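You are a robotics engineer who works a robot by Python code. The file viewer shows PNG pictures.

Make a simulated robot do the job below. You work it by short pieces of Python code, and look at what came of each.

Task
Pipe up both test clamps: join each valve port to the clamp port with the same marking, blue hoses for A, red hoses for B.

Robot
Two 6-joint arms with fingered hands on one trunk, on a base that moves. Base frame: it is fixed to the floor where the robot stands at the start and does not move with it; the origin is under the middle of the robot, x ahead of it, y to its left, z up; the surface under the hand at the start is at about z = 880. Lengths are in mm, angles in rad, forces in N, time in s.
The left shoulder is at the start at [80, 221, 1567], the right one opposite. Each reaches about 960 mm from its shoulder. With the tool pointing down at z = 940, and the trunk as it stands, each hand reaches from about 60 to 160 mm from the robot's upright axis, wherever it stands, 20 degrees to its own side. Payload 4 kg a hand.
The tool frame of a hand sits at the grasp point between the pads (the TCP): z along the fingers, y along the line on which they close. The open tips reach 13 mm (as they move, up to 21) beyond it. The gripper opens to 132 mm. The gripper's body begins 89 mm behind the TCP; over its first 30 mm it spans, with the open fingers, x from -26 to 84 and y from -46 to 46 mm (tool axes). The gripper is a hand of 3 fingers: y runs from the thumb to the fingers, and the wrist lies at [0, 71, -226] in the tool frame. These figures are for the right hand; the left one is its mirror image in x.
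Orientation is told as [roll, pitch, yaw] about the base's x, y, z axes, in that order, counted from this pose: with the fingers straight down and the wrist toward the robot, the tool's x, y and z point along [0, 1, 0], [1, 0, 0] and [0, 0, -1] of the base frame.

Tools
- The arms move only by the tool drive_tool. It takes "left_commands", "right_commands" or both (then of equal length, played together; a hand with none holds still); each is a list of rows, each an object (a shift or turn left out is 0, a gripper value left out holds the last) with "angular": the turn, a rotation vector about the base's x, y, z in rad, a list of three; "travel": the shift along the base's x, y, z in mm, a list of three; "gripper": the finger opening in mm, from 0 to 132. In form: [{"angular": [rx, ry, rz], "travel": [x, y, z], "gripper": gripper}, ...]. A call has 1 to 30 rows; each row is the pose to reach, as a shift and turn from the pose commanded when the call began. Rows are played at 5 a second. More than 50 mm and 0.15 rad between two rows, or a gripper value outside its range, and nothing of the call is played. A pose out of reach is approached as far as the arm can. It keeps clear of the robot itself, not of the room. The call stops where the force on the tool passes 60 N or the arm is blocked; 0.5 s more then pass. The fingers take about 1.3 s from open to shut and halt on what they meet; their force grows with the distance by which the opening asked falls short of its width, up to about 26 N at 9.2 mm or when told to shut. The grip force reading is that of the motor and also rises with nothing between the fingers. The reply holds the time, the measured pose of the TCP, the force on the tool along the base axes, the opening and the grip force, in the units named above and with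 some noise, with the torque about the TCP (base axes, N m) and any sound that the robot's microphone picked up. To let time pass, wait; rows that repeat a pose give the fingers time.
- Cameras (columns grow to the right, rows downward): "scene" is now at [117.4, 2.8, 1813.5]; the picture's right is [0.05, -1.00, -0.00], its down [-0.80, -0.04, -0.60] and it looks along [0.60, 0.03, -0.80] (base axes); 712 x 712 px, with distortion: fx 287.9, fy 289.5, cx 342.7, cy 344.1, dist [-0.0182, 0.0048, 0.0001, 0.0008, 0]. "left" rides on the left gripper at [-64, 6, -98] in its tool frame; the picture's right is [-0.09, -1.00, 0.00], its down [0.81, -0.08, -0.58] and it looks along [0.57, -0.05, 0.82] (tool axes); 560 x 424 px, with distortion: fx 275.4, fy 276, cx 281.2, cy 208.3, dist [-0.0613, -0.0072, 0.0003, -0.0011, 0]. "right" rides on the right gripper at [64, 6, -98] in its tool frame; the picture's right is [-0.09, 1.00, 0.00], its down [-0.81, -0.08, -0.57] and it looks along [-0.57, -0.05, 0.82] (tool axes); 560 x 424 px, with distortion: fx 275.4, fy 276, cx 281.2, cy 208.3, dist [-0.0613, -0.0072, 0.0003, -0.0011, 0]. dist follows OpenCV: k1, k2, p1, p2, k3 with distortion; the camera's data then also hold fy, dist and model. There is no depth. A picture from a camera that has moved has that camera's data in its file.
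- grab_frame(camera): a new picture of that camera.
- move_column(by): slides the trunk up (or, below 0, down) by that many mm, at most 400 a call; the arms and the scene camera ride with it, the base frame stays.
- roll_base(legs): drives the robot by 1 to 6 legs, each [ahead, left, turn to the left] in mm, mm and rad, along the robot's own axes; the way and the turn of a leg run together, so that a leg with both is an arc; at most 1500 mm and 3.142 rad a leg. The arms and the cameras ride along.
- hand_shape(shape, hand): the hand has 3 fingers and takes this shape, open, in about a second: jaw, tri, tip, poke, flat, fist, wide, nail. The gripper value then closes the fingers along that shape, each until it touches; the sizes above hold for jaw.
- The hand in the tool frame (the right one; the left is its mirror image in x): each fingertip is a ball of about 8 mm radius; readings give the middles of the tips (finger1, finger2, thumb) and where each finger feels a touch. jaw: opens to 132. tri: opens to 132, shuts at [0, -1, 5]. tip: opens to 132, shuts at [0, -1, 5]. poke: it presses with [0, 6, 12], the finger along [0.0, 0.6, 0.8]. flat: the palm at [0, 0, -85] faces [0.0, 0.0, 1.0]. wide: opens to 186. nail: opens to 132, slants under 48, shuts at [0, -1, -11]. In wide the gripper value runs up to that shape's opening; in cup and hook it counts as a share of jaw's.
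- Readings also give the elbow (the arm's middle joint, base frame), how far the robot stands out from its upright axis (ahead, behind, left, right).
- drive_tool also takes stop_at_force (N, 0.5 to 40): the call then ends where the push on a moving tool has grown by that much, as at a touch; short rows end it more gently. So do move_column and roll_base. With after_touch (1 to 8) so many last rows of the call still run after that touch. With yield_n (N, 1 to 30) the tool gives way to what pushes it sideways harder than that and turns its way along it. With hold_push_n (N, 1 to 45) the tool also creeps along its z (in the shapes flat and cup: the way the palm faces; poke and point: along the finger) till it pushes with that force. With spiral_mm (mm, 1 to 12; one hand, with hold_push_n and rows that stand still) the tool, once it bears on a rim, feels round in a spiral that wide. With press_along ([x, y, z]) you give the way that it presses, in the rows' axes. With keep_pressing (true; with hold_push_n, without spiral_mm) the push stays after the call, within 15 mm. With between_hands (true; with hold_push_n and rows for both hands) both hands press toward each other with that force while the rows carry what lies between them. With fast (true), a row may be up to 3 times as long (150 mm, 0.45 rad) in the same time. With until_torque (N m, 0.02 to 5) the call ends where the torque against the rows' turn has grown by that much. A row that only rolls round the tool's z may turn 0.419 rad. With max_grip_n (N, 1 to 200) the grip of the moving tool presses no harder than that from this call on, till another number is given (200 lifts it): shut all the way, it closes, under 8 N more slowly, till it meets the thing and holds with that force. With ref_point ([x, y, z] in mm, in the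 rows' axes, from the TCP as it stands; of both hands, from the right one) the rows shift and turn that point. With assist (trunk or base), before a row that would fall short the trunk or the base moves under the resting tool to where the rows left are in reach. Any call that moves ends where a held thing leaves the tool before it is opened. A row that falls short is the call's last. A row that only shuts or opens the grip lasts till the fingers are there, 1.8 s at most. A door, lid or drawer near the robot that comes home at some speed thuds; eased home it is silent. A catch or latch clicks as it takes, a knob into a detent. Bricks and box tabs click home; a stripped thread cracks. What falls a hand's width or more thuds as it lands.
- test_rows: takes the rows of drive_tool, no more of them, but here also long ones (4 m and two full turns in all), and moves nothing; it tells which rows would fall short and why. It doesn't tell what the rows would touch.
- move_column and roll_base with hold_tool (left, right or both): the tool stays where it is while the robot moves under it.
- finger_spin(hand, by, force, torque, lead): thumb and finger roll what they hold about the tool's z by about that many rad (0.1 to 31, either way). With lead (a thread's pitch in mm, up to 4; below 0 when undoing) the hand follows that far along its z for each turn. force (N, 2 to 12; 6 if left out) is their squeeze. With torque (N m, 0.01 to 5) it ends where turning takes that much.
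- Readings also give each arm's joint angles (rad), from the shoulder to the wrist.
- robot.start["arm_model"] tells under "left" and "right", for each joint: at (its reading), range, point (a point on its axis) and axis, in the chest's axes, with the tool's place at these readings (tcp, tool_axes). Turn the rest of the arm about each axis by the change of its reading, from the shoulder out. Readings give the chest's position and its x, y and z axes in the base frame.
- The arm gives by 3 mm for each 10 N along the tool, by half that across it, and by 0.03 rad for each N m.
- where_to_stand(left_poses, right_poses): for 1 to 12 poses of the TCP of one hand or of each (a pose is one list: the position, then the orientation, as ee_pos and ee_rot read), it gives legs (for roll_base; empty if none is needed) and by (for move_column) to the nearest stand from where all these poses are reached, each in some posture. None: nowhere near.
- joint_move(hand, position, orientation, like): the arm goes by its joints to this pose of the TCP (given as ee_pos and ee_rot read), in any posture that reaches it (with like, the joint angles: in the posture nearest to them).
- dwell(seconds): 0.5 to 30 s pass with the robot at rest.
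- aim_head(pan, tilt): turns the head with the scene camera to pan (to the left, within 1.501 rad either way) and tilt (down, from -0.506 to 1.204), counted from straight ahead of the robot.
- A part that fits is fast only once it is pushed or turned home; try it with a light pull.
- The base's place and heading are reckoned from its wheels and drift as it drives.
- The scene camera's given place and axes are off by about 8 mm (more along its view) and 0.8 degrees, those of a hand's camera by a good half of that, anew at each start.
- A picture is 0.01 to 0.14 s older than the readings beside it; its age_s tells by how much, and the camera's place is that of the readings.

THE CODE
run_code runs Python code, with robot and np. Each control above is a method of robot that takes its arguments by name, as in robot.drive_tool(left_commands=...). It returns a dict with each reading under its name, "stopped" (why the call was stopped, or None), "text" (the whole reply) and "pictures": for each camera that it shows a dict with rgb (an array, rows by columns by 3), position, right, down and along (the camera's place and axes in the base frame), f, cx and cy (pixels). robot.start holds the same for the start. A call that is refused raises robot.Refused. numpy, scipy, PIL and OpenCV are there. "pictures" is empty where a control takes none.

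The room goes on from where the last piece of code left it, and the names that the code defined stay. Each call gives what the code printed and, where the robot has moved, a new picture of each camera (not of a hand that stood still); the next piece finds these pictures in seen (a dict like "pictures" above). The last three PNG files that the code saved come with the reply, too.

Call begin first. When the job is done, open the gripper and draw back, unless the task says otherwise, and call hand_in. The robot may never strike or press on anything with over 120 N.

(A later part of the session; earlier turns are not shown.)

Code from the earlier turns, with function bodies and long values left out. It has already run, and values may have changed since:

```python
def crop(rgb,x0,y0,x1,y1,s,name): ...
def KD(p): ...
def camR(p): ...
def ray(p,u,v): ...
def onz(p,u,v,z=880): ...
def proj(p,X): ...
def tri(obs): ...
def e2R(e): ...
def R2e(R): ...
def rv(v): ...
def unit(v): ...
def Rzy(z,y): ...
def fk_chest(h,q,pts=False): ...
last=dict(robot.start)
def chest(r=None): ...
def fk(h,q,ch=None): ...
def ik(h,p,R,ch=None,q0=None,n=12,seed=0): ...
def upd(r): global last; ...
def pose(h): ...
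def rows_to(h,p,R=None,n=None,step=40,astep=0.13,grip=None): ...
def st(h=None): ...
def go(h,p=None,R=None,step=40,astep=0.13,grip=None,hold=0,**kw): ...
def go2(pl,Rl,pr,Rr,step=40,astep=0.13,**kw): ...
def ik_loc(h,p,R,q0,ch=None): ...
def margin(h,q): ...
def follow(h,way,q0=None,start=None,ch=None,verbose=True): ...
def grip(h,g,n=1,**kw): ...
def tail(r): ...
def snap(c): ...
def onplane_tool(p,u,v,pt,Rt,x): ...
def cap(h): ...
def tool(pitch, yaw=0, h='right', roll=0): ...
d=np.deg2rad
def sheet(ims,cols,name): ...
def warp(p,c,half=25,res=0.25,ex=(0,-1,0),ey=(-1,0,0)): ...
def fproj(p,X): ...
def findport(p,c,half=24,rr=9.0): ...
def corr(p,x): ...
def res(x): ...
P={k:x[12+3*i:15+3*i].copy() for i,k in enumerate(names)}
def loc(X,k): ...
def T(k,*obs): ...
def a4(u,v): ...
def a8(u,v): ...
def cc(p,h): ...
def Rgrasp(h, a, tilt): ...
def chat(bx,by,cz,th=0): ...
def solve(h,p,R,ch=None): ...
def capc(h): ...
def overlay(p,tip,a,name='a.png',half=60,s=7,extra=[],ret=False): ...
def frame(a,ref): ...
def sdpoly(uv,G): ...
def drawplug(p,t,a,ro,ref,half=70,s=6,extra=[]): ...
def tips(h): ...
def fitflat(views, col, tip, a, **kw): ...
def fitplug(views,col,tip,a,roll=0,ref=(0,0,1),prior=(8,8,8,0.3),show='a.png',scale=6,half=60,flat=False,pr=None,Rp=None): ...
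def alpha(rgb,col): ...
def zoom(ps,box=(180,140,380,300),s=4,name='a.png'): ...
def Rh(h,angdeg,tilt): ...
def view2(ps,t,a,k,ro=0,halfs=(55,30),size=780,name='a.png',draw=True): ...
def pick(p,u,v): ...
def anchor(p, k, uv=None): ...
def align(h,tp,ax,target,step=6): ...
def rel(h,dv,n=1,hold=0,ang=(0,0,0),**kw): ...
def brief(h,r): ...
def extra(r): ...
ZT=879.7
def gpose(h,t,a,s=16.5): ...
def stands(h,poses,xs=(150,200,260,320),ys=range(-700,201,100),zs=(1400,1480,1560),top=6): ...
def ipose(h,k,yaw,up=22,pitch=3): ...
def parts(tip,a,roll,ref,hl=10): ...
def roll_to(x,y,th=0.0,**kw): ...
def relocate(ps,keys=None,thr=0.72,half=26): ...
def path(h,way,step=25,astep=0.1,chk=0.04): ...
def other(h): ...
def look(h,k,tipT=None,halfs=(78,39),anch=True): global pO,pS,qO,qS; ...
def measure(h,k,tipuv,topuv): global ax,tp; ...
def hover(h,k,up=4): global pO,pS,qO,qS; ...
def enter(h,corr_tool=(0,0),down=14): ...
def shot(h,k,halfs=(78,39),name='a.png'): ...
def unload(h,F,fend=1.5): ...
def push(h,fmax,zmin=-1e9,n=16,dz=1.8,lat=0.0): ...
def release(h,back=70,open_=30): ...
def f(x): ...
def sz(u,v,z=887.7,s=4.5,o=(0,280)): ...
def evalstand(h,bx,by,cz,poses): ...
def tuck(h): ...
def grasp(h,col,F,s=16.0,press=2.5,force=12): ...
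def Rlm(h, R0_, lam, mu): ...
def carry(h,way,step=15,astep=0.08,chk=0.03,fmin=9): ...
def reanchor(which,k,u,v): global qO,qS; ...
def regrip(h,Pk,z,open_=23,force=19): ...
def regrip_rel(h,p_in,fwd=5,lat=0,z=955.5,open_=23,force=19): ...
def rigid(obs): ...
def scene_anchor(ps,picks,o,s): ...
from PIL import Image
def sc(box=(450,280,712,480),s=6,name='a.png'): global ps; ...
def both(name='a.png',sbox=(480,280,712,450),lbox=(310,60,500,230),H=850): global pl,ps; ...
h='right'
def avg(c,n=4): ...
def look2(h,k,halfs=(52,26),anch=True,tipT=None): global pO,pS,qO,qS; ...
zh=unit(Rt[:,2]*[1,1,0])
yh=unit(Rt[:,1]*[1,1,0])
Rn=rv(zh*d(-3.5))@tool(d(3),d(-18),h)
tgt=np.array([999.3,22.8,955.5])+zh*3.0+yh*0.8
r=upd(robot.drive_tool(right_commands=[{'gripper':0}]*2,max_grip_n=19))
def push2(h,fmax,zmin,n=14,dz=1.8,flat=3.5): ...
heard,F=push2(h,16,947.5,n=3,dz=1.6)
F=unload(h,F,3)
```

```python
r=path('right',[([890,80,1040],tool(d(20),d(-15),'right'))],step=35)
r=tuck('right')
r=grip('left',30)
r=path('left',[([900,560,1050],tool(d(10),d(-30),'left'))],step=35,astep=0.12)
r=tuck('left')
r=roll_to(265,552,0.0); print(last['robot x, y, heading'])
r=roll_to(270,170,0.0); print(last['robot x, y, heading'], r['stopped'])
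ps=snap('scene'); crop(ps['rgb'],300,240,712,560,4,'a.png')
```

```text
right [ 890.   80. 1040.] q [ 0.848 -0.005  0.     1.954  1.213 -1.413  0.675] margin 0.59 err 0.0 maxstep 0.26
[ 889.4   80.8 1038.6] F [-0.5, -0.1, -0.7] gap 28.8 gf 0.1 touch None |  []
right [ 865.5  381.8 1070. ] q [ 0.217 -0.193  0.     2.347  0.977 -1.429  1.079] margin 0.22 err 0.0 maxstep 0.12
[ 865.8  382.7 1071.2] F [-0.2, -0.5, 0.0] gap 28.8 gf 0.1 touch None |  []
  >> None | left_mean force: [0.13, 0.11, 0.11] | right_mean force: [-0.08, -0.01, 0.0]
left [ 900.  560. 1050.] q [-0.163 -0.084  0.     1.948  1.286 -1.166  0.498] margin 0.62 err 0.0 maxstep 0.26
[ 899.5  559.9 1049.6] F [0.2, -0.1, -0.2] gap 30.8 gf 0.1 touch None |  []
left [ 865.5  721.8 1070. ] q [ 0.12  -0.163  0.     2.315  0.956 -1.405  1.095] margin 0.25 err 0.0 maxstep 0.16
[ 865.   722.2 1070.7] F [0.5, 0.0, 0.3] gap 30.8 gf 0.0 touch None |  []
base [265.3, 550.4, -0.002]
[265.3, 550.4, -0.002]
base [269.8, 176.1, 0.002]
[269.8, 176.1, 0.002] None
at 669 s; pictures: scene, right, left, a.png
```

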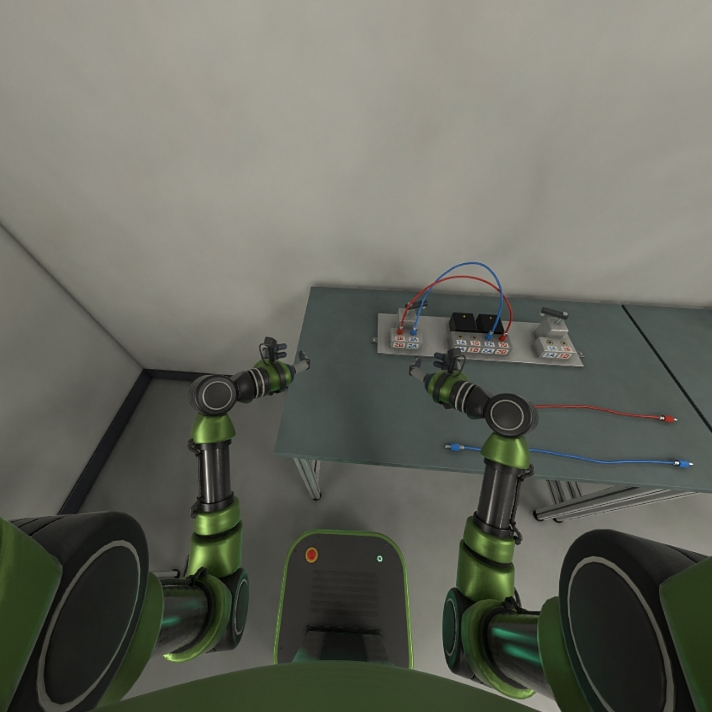

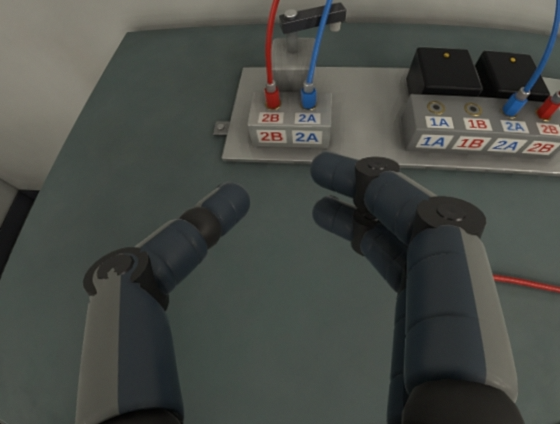

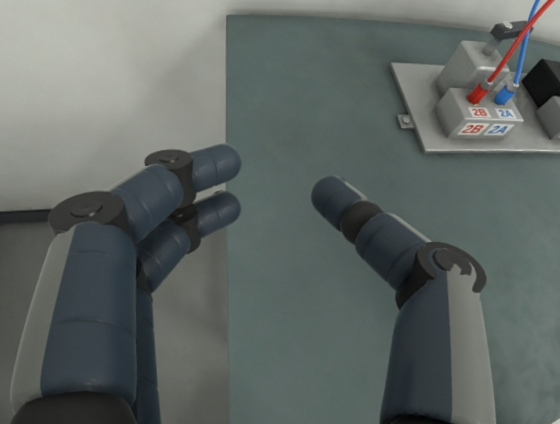

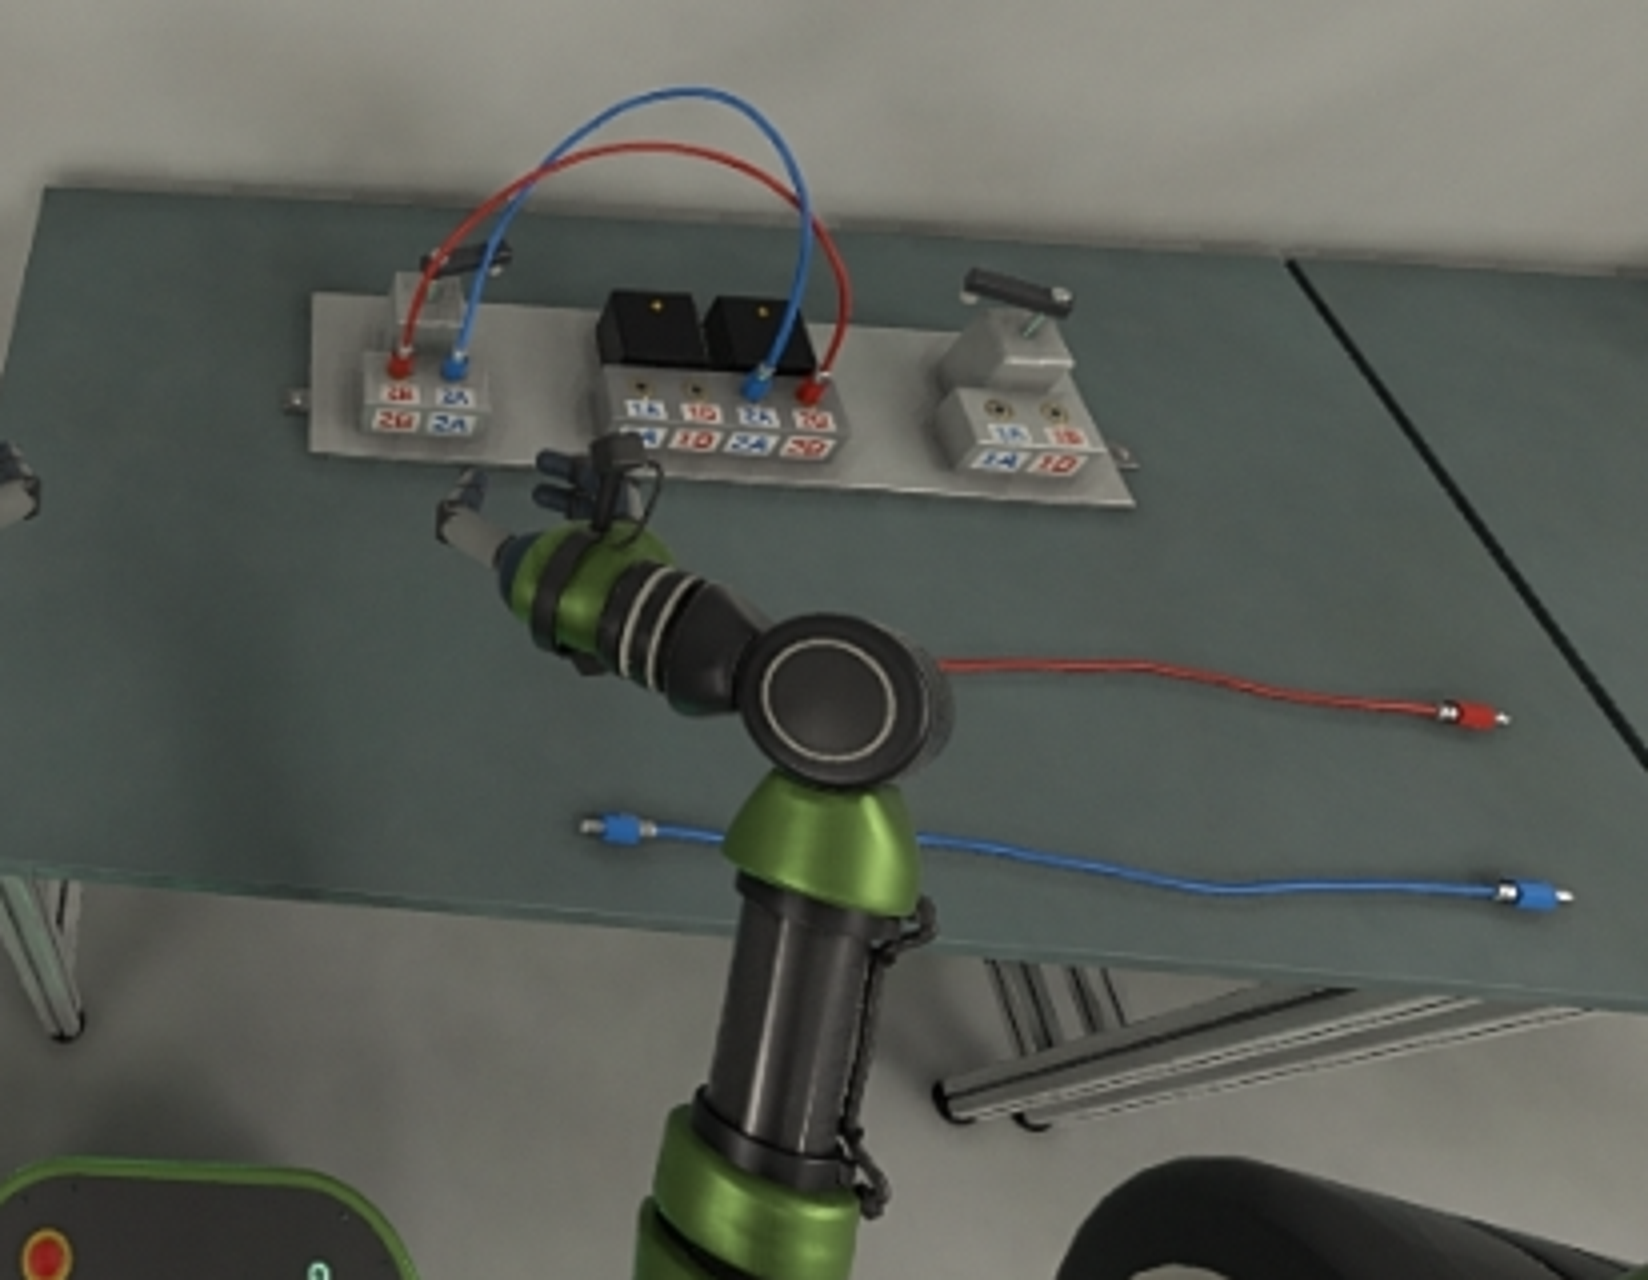

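```python
psc=cc(ps,'scene')
scene_anchor(psc,{'v1A':(641,387),'v1B':(696,390),'c1A':(999,409),'c1B':(1055,412)},(300,240),4); print(P)
p=capc('right'); 
for k in ('v1A','v1B'):
    uv,sc_,X,_=findport(p,P[k],26); print(k,sc_,X-P[k])
r=path('right',[([810,-70,1030],Rh('right',135,-30)),([815,-150,975],Rh('right',95,0))],step=35,astep=0.13)
p=capc('right'); Image.fromarray(p['rgb']).resize((1120,848),Image.BICUBIC).save('a.png')
```

```text
rigid: shift [ 0.828 -4.329] turn 0.0106 res 0.9
{'c2B': array([1002.375,   16.085,  928.484]), 'c2A': array([1000.666,  -27.918,  928.492]), 'v1A': array([ 994.868, -179.93 ,  928.028]), 'v1B': array([ 993.054, -223.904,  928.016]), 'v2A': array([ 991.406, -267.937,  927.83 ]), 'v2B': array([ 989.686, -312.011,  927.721]), 'c1A': array([ 983.853, -464.022,  927.2  ]), 'c1B': array([ 982.43 , -508.073,  926.754])}
v1A 0.7709237933158875 [3.5 4.  0. ]
v1B 0.779282808303833 [3.25 4.   0.  ]
right [ 810.  -70. 1030.] q [-0.023  0.037  0.     2.253  0.17  -1.462  2.24 ] margin 0.20 err 0.0 maxstep 0.18
right [ 815. -150.  975.] q [ 0.266  0.19   0.     1.974  0.225 -1.501  2.85 ] margin 0.15 err 0.0 maxstep 0.11
[ 815.6 -148.6  974.1] F [-0.8, 0.1, 0.2] gap 28.8 gf 0.1 touch None |  []
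at 675 s; pictures: scene, right, a.png
```

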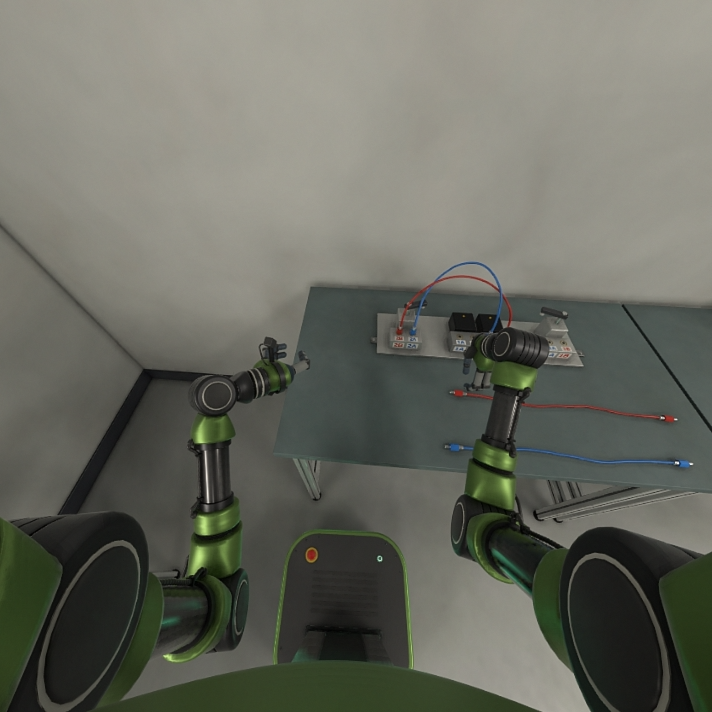

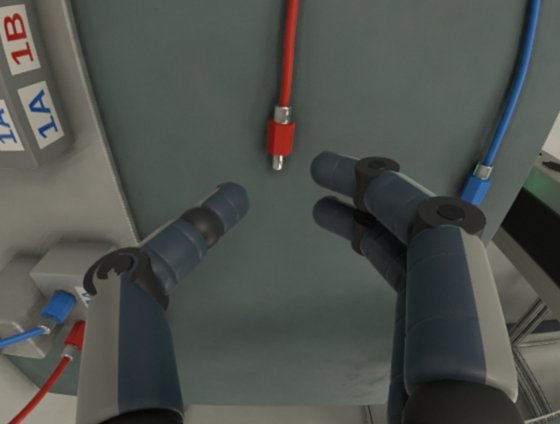

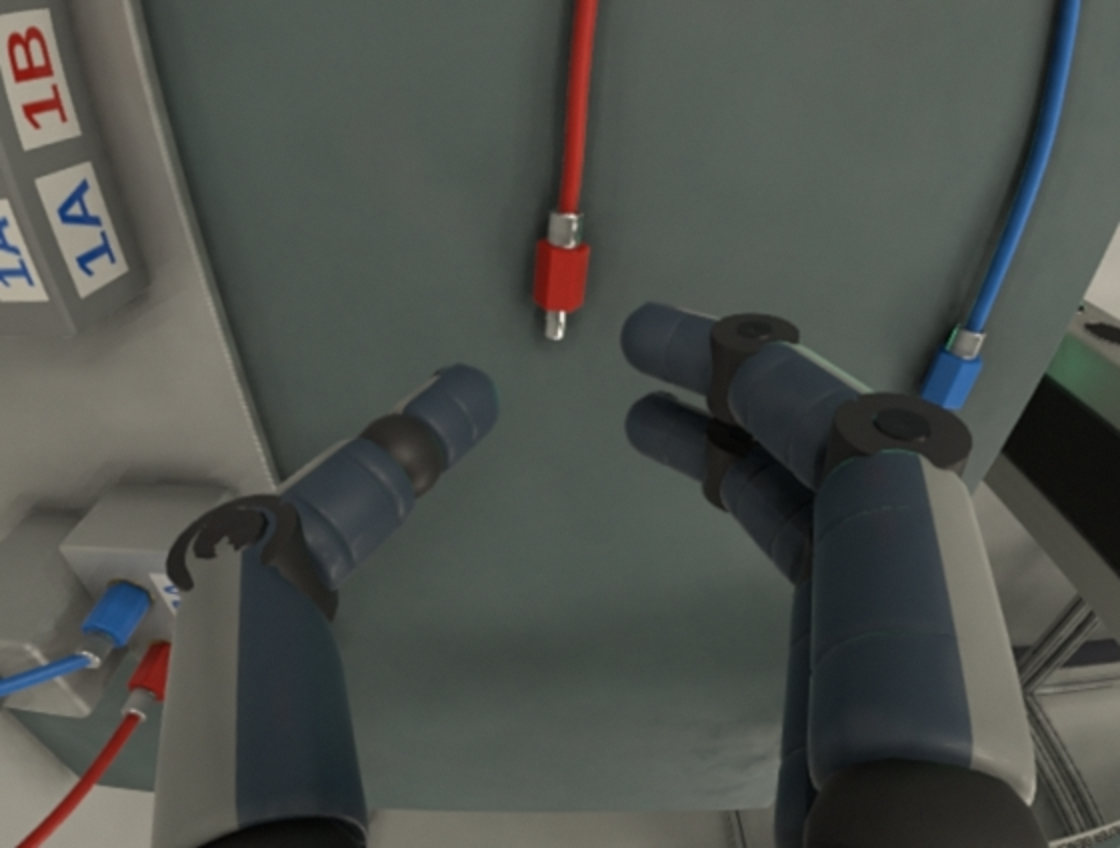

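```python
for k in P: P[k]=P[k]+[3.3,4,0]
t0=onz(p,277,168,ZT+8); t1=onz(p,283,106,ZT+8); print(t0,t1)
F3=fitflat([p],'red',t0,t0-t1,show='b.png'); print(F3, np.degrees(np.arctan2(F3[1][1],F3[1][0])))
g,Rg=gpose('right',F3[0],F3[1],17); o=follow('right',[(g+[0,0,30],Rg),(g,Rg)])
```

```text
[ 819.093 -121.431  887.7  ] [ 814.354 -166.858  887.7  ]
(array([ 819.541, -121.413,  887.696]), array([ 0.115,  0.993, -0.   ]), np.float64(0.02369288056230466), 0.07020420011183258) 83.37250856726122
right [ 815.998 -151.908  925.   ] q [ 0.235  0.125  0.     1.895  0.079 -1.328  3.03 ] margin -0.03 err 0.0 maxstep 0.10
right [ 815.998 -151.908  895.   ] q [ 0.235  0.102  0.     1.833  0.081 -1.243  3.023] margin -0.02 err 0.0 maxstep 0.09
at 675 s; pictures: b.png
```

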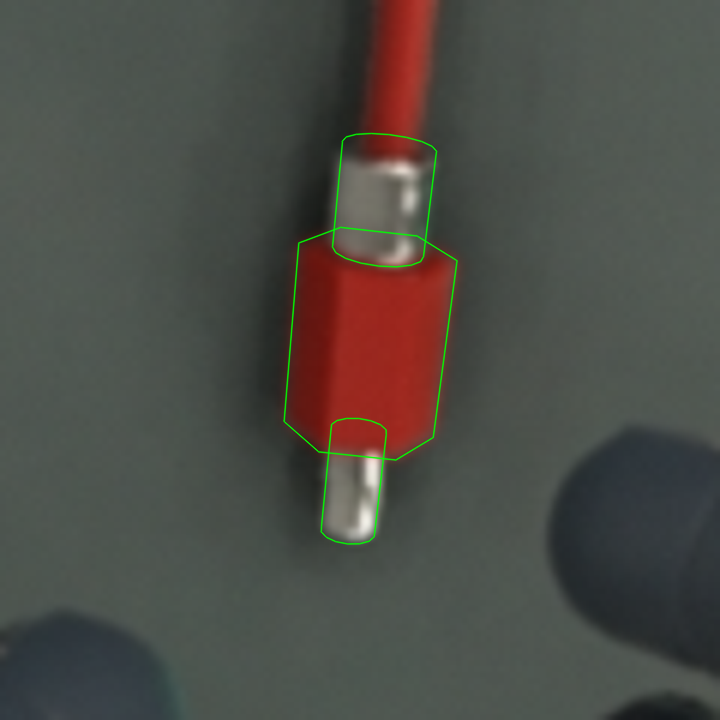

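```python
r=roll_to(270,246,0.0)
r=path('right',[([815,-150,965],Rh('right',88,0))],step=30,astep=0.1)
p=capc('right'); F3=fitflat([p],'red',F3[0],F3[1],show='c.png'); print(F3)
g,Rg=gpose('right',F3[0],F3[1],17); o=follow('right',[(g+[0,0,30],Rg),(g,Rg)]); assert min(x[1] for x in o)>0.05 and F3[3]<0.15
F3=grasp('right','red',F3,s=17,press=2.5); REF=snap('right')
```

```text
base [270.8, 245.5, -0.0]
right [ 815. -150.  965.] q [ 0.406  0.222  0.     1.897  0.236 -1.46   2.824] margin 0.17 err 0.0 maxstep 0.07
[ 814.1 -148.   965.3] F [0.4, -0.5, -0.9] gap 28.8 gf 0.1 touch None |  []
(array([ 818.987, -120.567,  887.695]), array([ 0.114,  0.994, -0.   ]), np.float64(-0.015570845600036342), 0.07420230030448488)
right [ 815.498 -151.068  925.   ] q [ 0.396  0.181  0.     1.828  0.184 -1.336  2.879] margin 0.12 err 0.0 maxstep 0.14
right [ 815.498 -151.068  895.   ] q [ 0.396  0.158  0.     1.766  0.189 -1.254  2.863] margin 0.14 err 0.0 maxstep 0.08
fit (array([ 818.301, -120.656,  887.682]), array([ 0.112,  0.994, -0.   ]), np.float64(-0.017790916243488206), 0.0853862102082853)
[ 815.  -152.5  895. ] F [0.6, 0.3, 1.0] gap 28.3 gf 0.0 touch None | stopped in row 10 (right hand): the force on the tool changed by as mu []
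[[12.4, 22.0, 5.2], [-13.0, 22.1, 5.0], [1.0, -23.2, 4.8]]
offset in tool [-1.313  0.3    0.   ]
[ 816.1 -151.4  893.4] F [-0.38, -0.56, 4.49] gap 19.7 gf 0.3 touch [[10.5, 15.0, 14.6], [-11.5, 13.5, 11.4], [-0.7, -17.5, 13.0]] |  []
[[11.4, 15.4, 5.2], [-11.7, 15.8, 4.8], [0.5, -17.2, 3.1]]
[ 816.  -151.7  892.9] F [-0.02, 0.12, 2.02] gap 17.5 gf 11.7 touch [[10.5, 7.4, 6.5], [-10.6, 9.1, 7.2], [-0.9, -9.2, 5.9]] |  []
[[11.2, 12.9, 4.1], [-12.3, 14.5, 3.7], [0.0, -13.9, 2.4]]
[ 814.6 -151.9  909.9] F [0.2, 0.3, -0.2] gap 16.9 gf 11.7 touch [[10.9, 7.3, 6.5], [-11.3, 8.3, 6.1], [-0.8, -8.0, 5.6]] |  []
[[11.2, 12.9, 4.1], [-12.3, 14.5, 3.7], [0.0, -13.9, 2.4]]
at 688 s; pictures: scene, right, left, c.png, b.png, a.png
```

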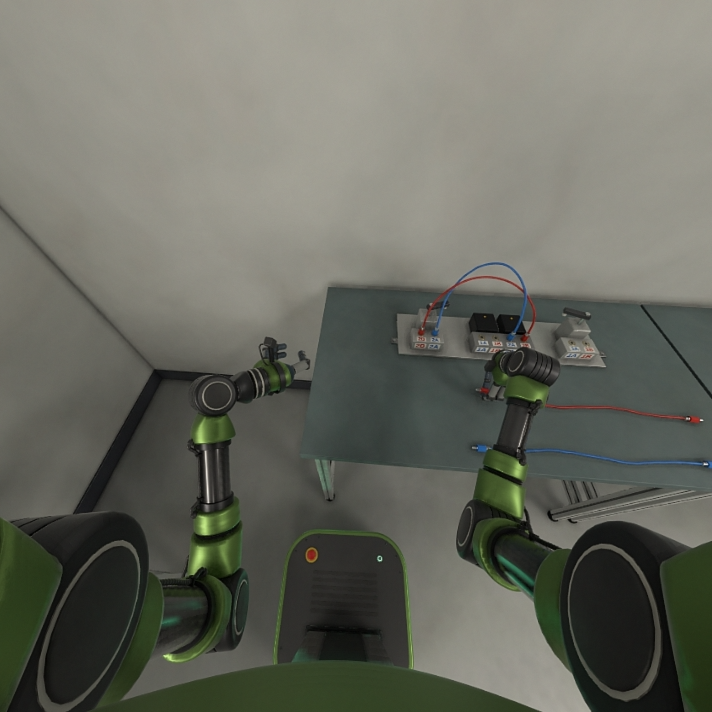

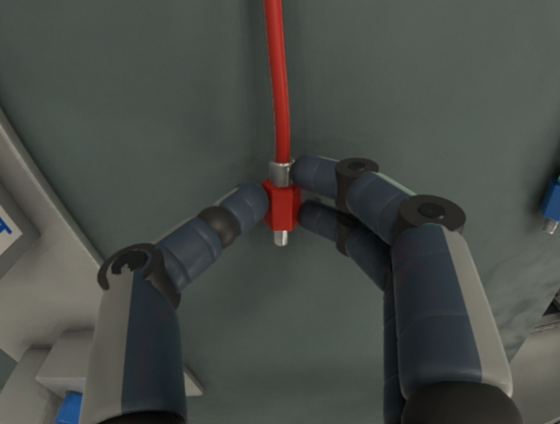

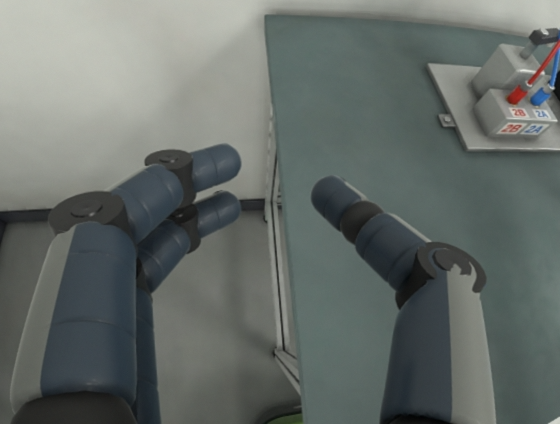

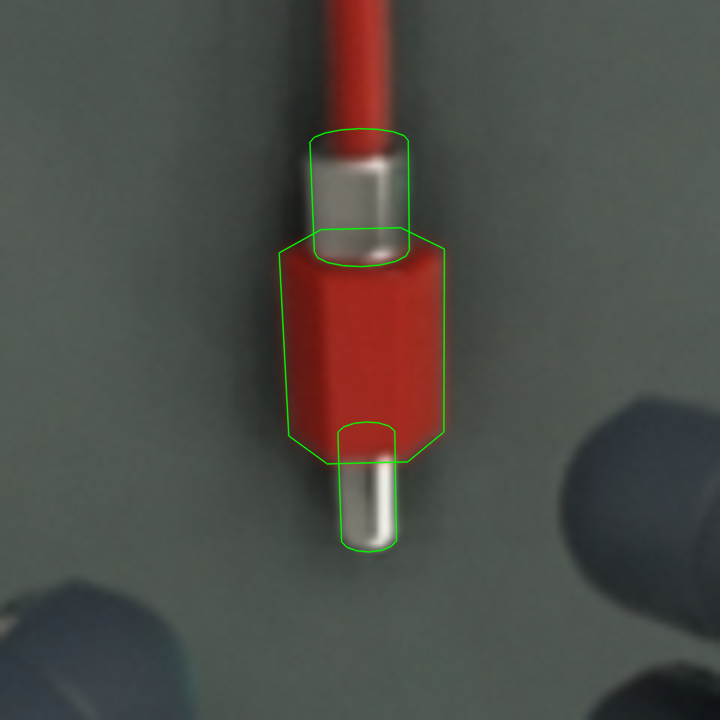

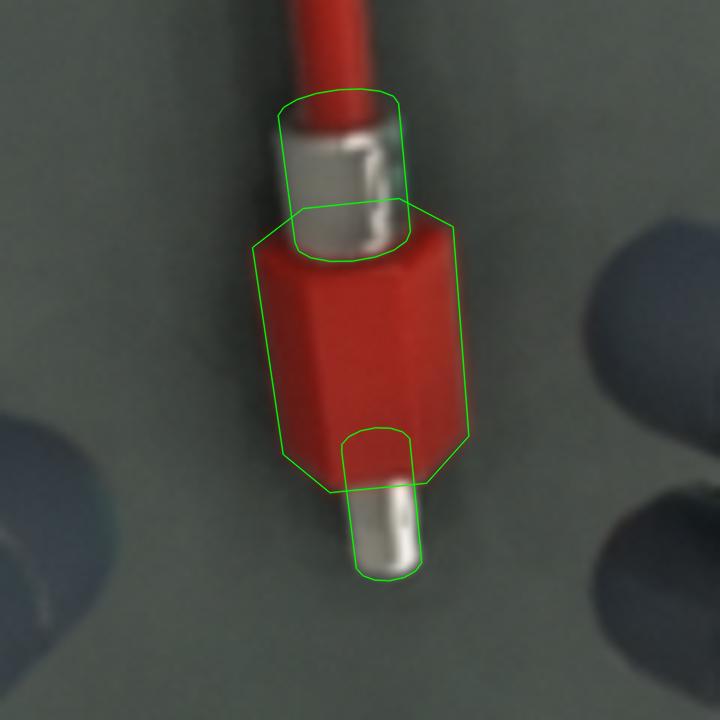

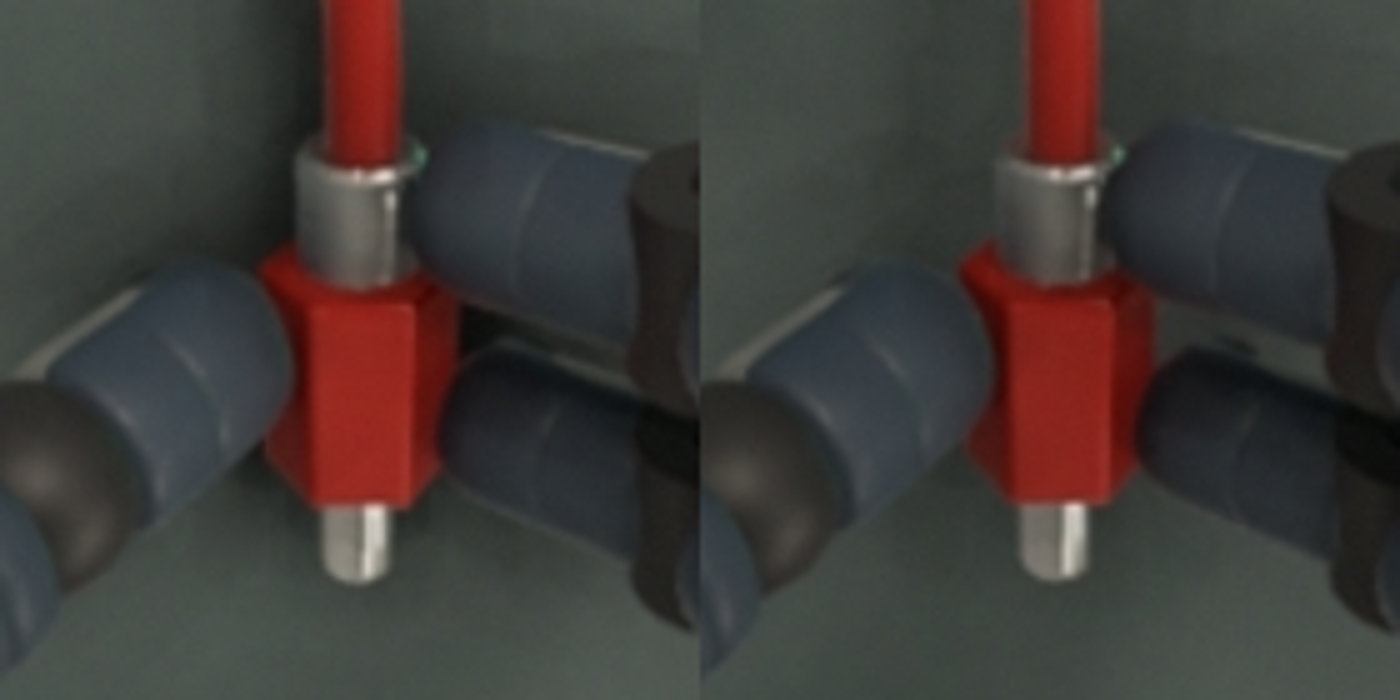

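```python
def regrasp_flat(h,press=1.8,open_=24,force=12,shift=(0,0)):
    r=rel(h,[0,0,-(pose(h)[0][2]-899)],n=3)
    r=rel(h,[0,0,-8],n=8,stop_at_force=2); brief(h,r)
    r=upd(robot.drive_tool(**{h+'_commands':[{'gripper':open_}]*3})); brief(h,r)
    Rt=pose(h)[1]; r=rel(h,Rt@[shift[0],shift[1],0]+[0,0,2.5]); brief(h,r)
    r=upd(robot.drive_tool(**{h+'_commands':[{'gripper':21}]*4},hold_push_n=press)); brief(h,r); print(last[h+'_fingertips'])
    r=upd(robot.drive_tool(**{h+'_commands':[{'gripper':0}]*4},max_grip_n=force,hold_push_n=press)); brief(h,r); print(last[h+'_fingertips'])
    a1=snap(h)
    r=rel(h,[0,0,14],n=4); brief(h,r); extra(r); a2=snap(h); print(last[h+'_fingertips'])
    zoom([a1,a2],box=(210,130,350,270),s=5)
regrasp_flat('right',press=2.0)
```

```text
[ 815.2 -150.6  894.4] F [-0.4, 1.1, 0.3] gap 17.0 gf 11.5 touch [[10.5, 7.2, 6.7], [-11.0, 8.2, 6.2], [-1.6, -9.3, 6.4]] | stopped in row 8 (right hand): the force on the tool changed by as muc []
[ 815.3 -150.7  894.7] F [-0.07, 0.1, 0.83] gap 24.2 gf 0.0 touch [None, None, [-0.5, -22.0, 15.1]] |  []
[ 815.7 -149.9  897. ] F [0.1, -1.1, 0.3] gap 25.1 gf 0.1 touch None |  []
[ 814.2 -151.3  894.3] F [-0.33, 0.37, 1.98] gap 20.7 gf 0.0 touch [None, None, [0.0, -19.9, 14.1]] |  []
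[[12.3, 17.7, 5.4], [-12.4, 17.4, 4.2], [0.3, -18.0, 4.4]]
[ 814.7 -151.2  894.3] F [0.26, -0.42, 1.9] gap 13.5 gf 11.3 touch [[11.3, 6.9, 5.7], [-11.1, 8.9, 7.4], [0.4, -9.2, 5.9]] |  []
[[12.3, 12.5, 4.3], [-12.0, 14.4, 5.6], [0.0, -14.4, 3.3]]
[ 815.6 -150.9  907.8] F [-0.1, 0.7, 0.9] gap 0.0 gf 1.1 touch [None, [-10.6, 4.6, 11.8], None] | stopped in row 4 (right hand): the held thing left the tool; the comma []
[[11.7, 6.4, 5.2], [-11.8, 6.2, 4.7], [-0.3, -9.3, 3.8]]
at 699 s; pictures: scene, right, a.png
```

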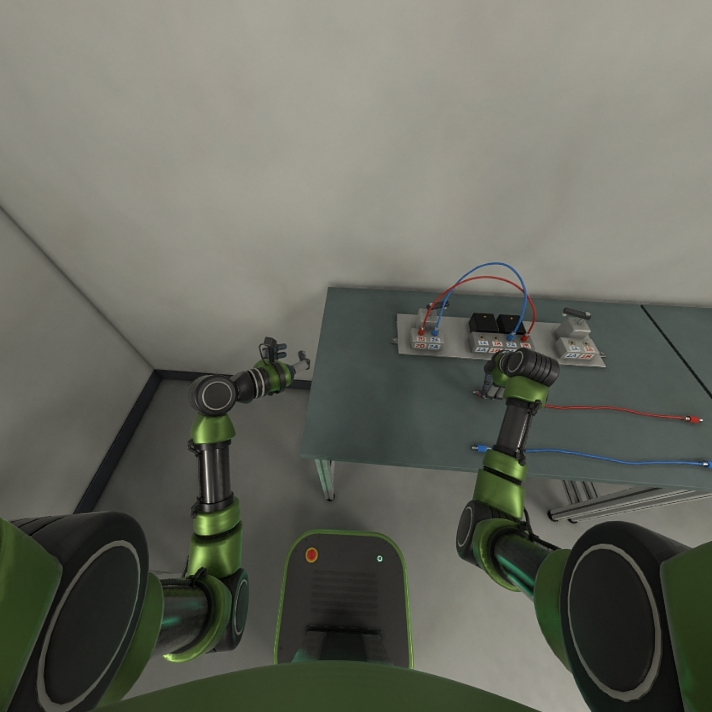

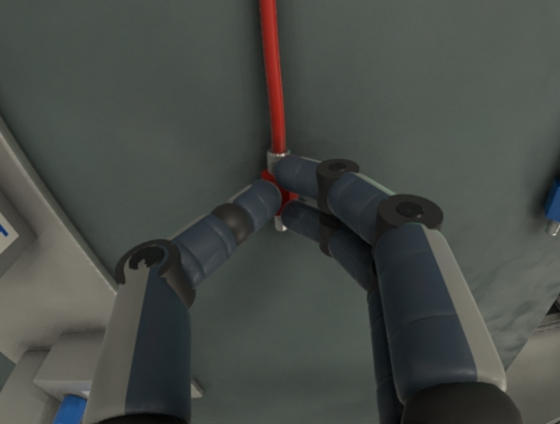

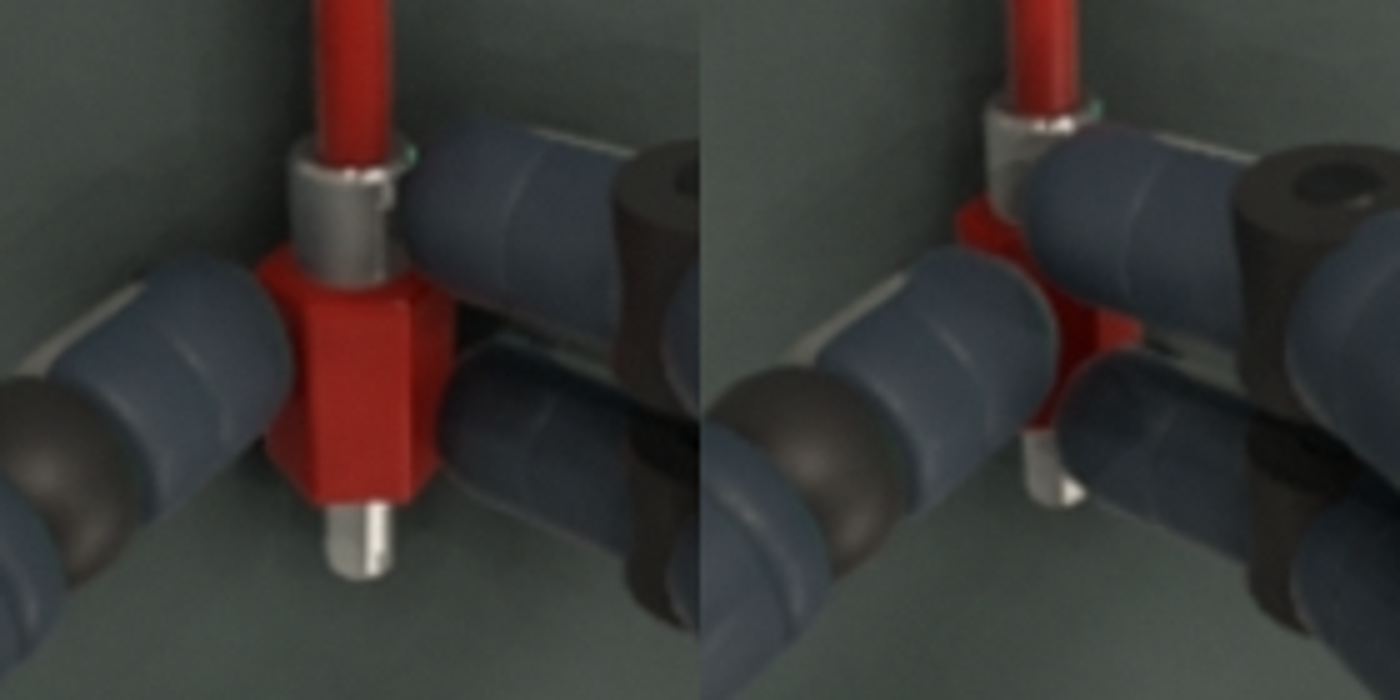

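```python
r=upd(robot.drive_tool(right_commands=[{'gripper':25}]*2))
r=rel(h,[0,0,45],n=3); brief(h,r)
r=upd(robot.hand_shape(shape='nail',hand='right')); print(r['text'][:1500])
ims=[]
for g_ in (48,30,15,0):
    r=upd(robot.drive_tool(right_commands=[{'gripper':g_}]*3,max_grip_n=8)); print(g_,last['right_finger_gap'],last['right_fingertips'],last['right_ee_pos']); ims.append(snap('right')['rgb'])
sheet(ims,2,'a.png')
```

```text
[ 814.4 -150.9  951.6] F [0.1, 0.1, 0.0] gap 25.8 gf 0.0 touch None |  []
clock: 701.8
left_ee_pos: [811.8, 396.1, 1070.1]
left_ee_rot: [-1.048, -0.002, 1.396]
left_contact_force: [-0.3, -0.5, -0.5]
left_wrist_torque: [0.01, 0.02, -0.03]
left_finger_gap: 30.8
left_grip_force: 0.1
left_shape: jaw
left_fingertips: [[-12.2, 23.8, 5.2], [12.2, 23.5, 5.2], [-0.3, -24.4, 4.4]]
left_joint angles: [0.124, -0.169, 0.0, 2.325, 0.962, -1.41, 1.091]
left_elbow: [324.9, 462.8, 1027.1]
right_ee_pos: [814.5, -151.0, 951.7]
right_ee_rot: [-0.001, -0.004, 3.025]
right_contact_force: [0.2, 0.0, 0.2]
right_wrist_torque: [-0.01, 0.01, -0.04]
right_finger_gap: 131.2
right_grip_force: 0.1
right_shape: nail
right_fingertips: [[11.5, 72.2, 6.1], [-12.0, 71.9, 6.1], [-0.1, -73.8, 5.3]]
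right_joint angles: [0.4, 0.195, 0.0, 1.895, 0.182, -1.419, 2.894]
right_elbow: [454.5, -20.3, 1037.4]
trunk travel left (down, up): [-654.0, 186.0]
robot x, y, heading: [270.8, 245.5, -0.0]
stands out: [629.0, 290.0, 317.0, 484.0]
chest position: [274.7, 243.5, 1401.7]
chest axes: [[1.0, -0.0002, -0.0018], [0.0002, 1.0, 0.0004], [0.0018, -0.0004, 1.0]]
head pan, tilt: [0.052, 0.92]
48 48.3 [[11.8, 32.1, -9.7], [-12.3, 30.7, -10.1], [0.2, -31.7, -11.3]] [814.5, -151.0, 951.7]
30 29.8 [[12.3, 22.9, -10.1], [-12.4, 22.7, -10.0], [0.2, -24.0, -12.2]] [814.5, -151.0, 951.7]
15 14.7 [[11.5, 15.1, -11.3], [-12.6, 16.3, -10.0], [-0.6, -15.6, -12.5]] [814.5, -151.0, 951.7]
0 0.1 [[11.7, 4.0, -11.9], [-11.8, 4.9, -11.9], [0.1, -3.8, -12.1]] [814.5, -151.0, 951.7]
at 709 s; pictures: scene, right, a.png
```

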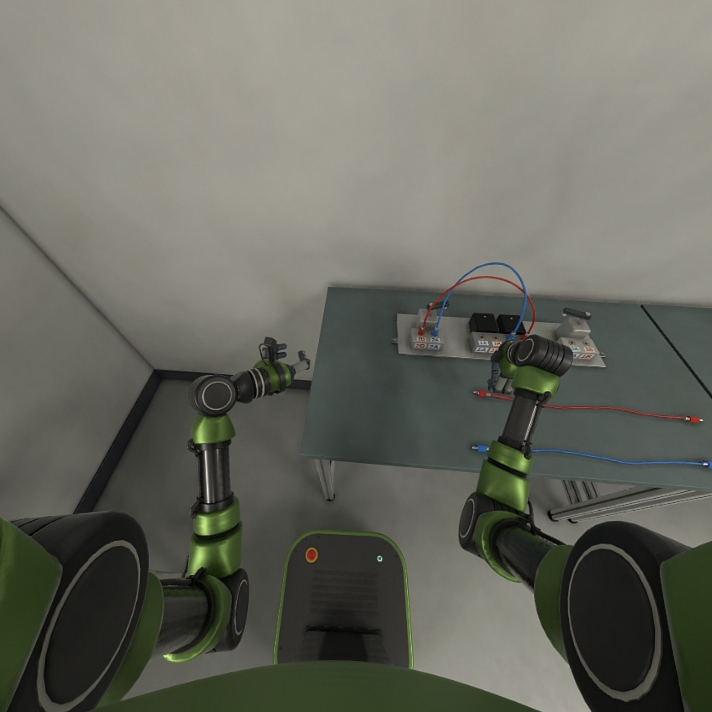

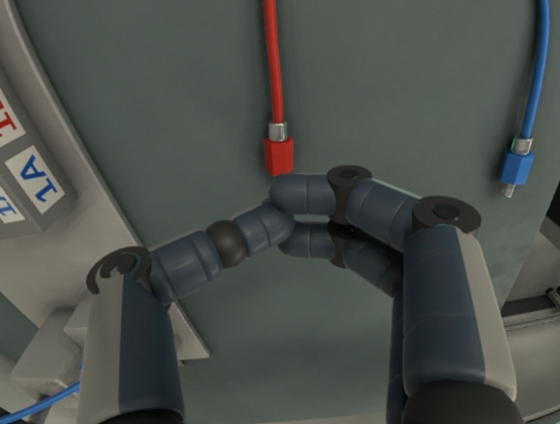

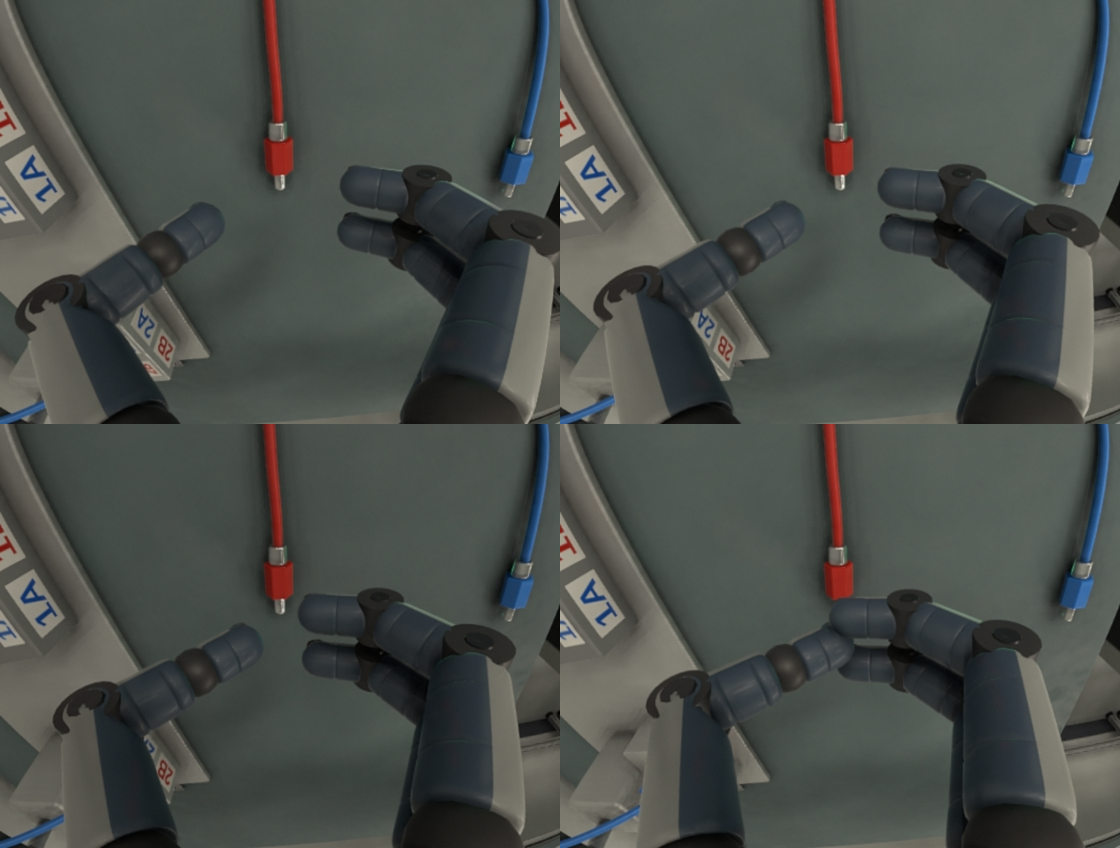

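```python
def ngrasp(h,col,F,s=17.0,press=3,force=10,fit=True,lift=16):
    g,Rg=gpose(h,F[0],F[1],s); g[2]=ZT-1
    r=go(h,g+[0,0,42],Rg,grip=40,step=20)
    if fit:
        p=capc(h); F=fitflat([p],col,F[0],F[1],show='b.png'); print('fit',F); assert F[3]<0.2
    g,Rg=gpose(h,F[0],F[1],s); g[2]=ZT-1
    r=go(h,g+[0,0,10],Rg,grip=29,step=12)
    rows=rows_to(h,g+[0,0,-6],Rg,step=1.3); r=upd(robot.drive_tool(**{h+'_commands':rows},stop_at_force=3)); brief(h,r); print(last[h+'_fingertips'])
    e=Rg.T@(g-pose(h)[0]); print('offset in tool',e)
    r=upd(robot.drive_tool(**{h+'_commands':[{'gripper':28}]*3},hold_push_n=press)); brief(h,r); print(last[h+'_fingertips']); a0=snap(h)
    r=upd(robot.drive_tool(**{h+'_commands':[{'gripper':0}]*4},max_grip_n=force,hold_push_n=press)); brief(h,r); print(last[h+'_fingertips'])
    a1=snap(h)
    r=rel(h,[0,0,lift],n=4); brief(h,r); extra(r); a2=snap(h); print(last[h+'_fingertips'])
    zoom([a0,a1,a2],box=(205,140,365,300),s=4)
    return F
r=upd(robot.drive_tool(right_commands=[{'gripper':40}]*2))
F3=ngrasp('right','red',F3,s=17)
```

```text
fit (array([ 823.175, -118.558,  887.703]), array([0.187, 0.982, 0.   ]), np.float64(-0.01111851709997072), 0.08510732161981609)
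[ 818.3 -149.3  877.9] F [0.3, 0.7, 1.1] gap 28.9 gf 0.0 touch [None, None, [1.3, -21.7, -0.4]] | stopped in row 13 (right hand): the force on the tool changed by as mu []
[[11.5, 22.6, -10.8], [-11.9, 23.1, -11.1], [-0.2, -23.7, -12.2]]
offset in tool [-0.411  0.947 -0.8  ]
[ 818.6 -149.4  878.3] F [0.38, 0.66, 2.59] gap 28.0 gf 0.0 touch [None, None, [0.7, -22.1, -0.5]] |  []
[[11.5, 22.6, -10.8], [-11.9, 23.1, -11.1], [-0.2, -23.7, -12.2]]
[ 818.2 -149.9  877.8] F [-0.1, -0.29, 2.85] gap 14.0 gf 10.0 touch [[8.6, 9.5, -9.1], [-11.1, 9.8, -9.5], [0.4, -9.4, -9.9]] |  []
[[12.2, 13.9, -11.7], [-12.3, 14.6, -10.8], [-0.5, -14.3, -12.4]]
[ 818.1 -148.3  891.2] F [-0.2, -0.7, -0.3] gap 13.6 gf 10.1 touch [[8.1, 8.7, -9.5], [-10.7, 8.6, -9.8], [0.4, -8.0, -10.1]] |  []
[[12.2, 13.9, -11.7], [-12.3, 14.6, -10.8], [-0.5, -14.3, -12.4]]
at 722 s; pictures: scene, right, b.png, a.png
```

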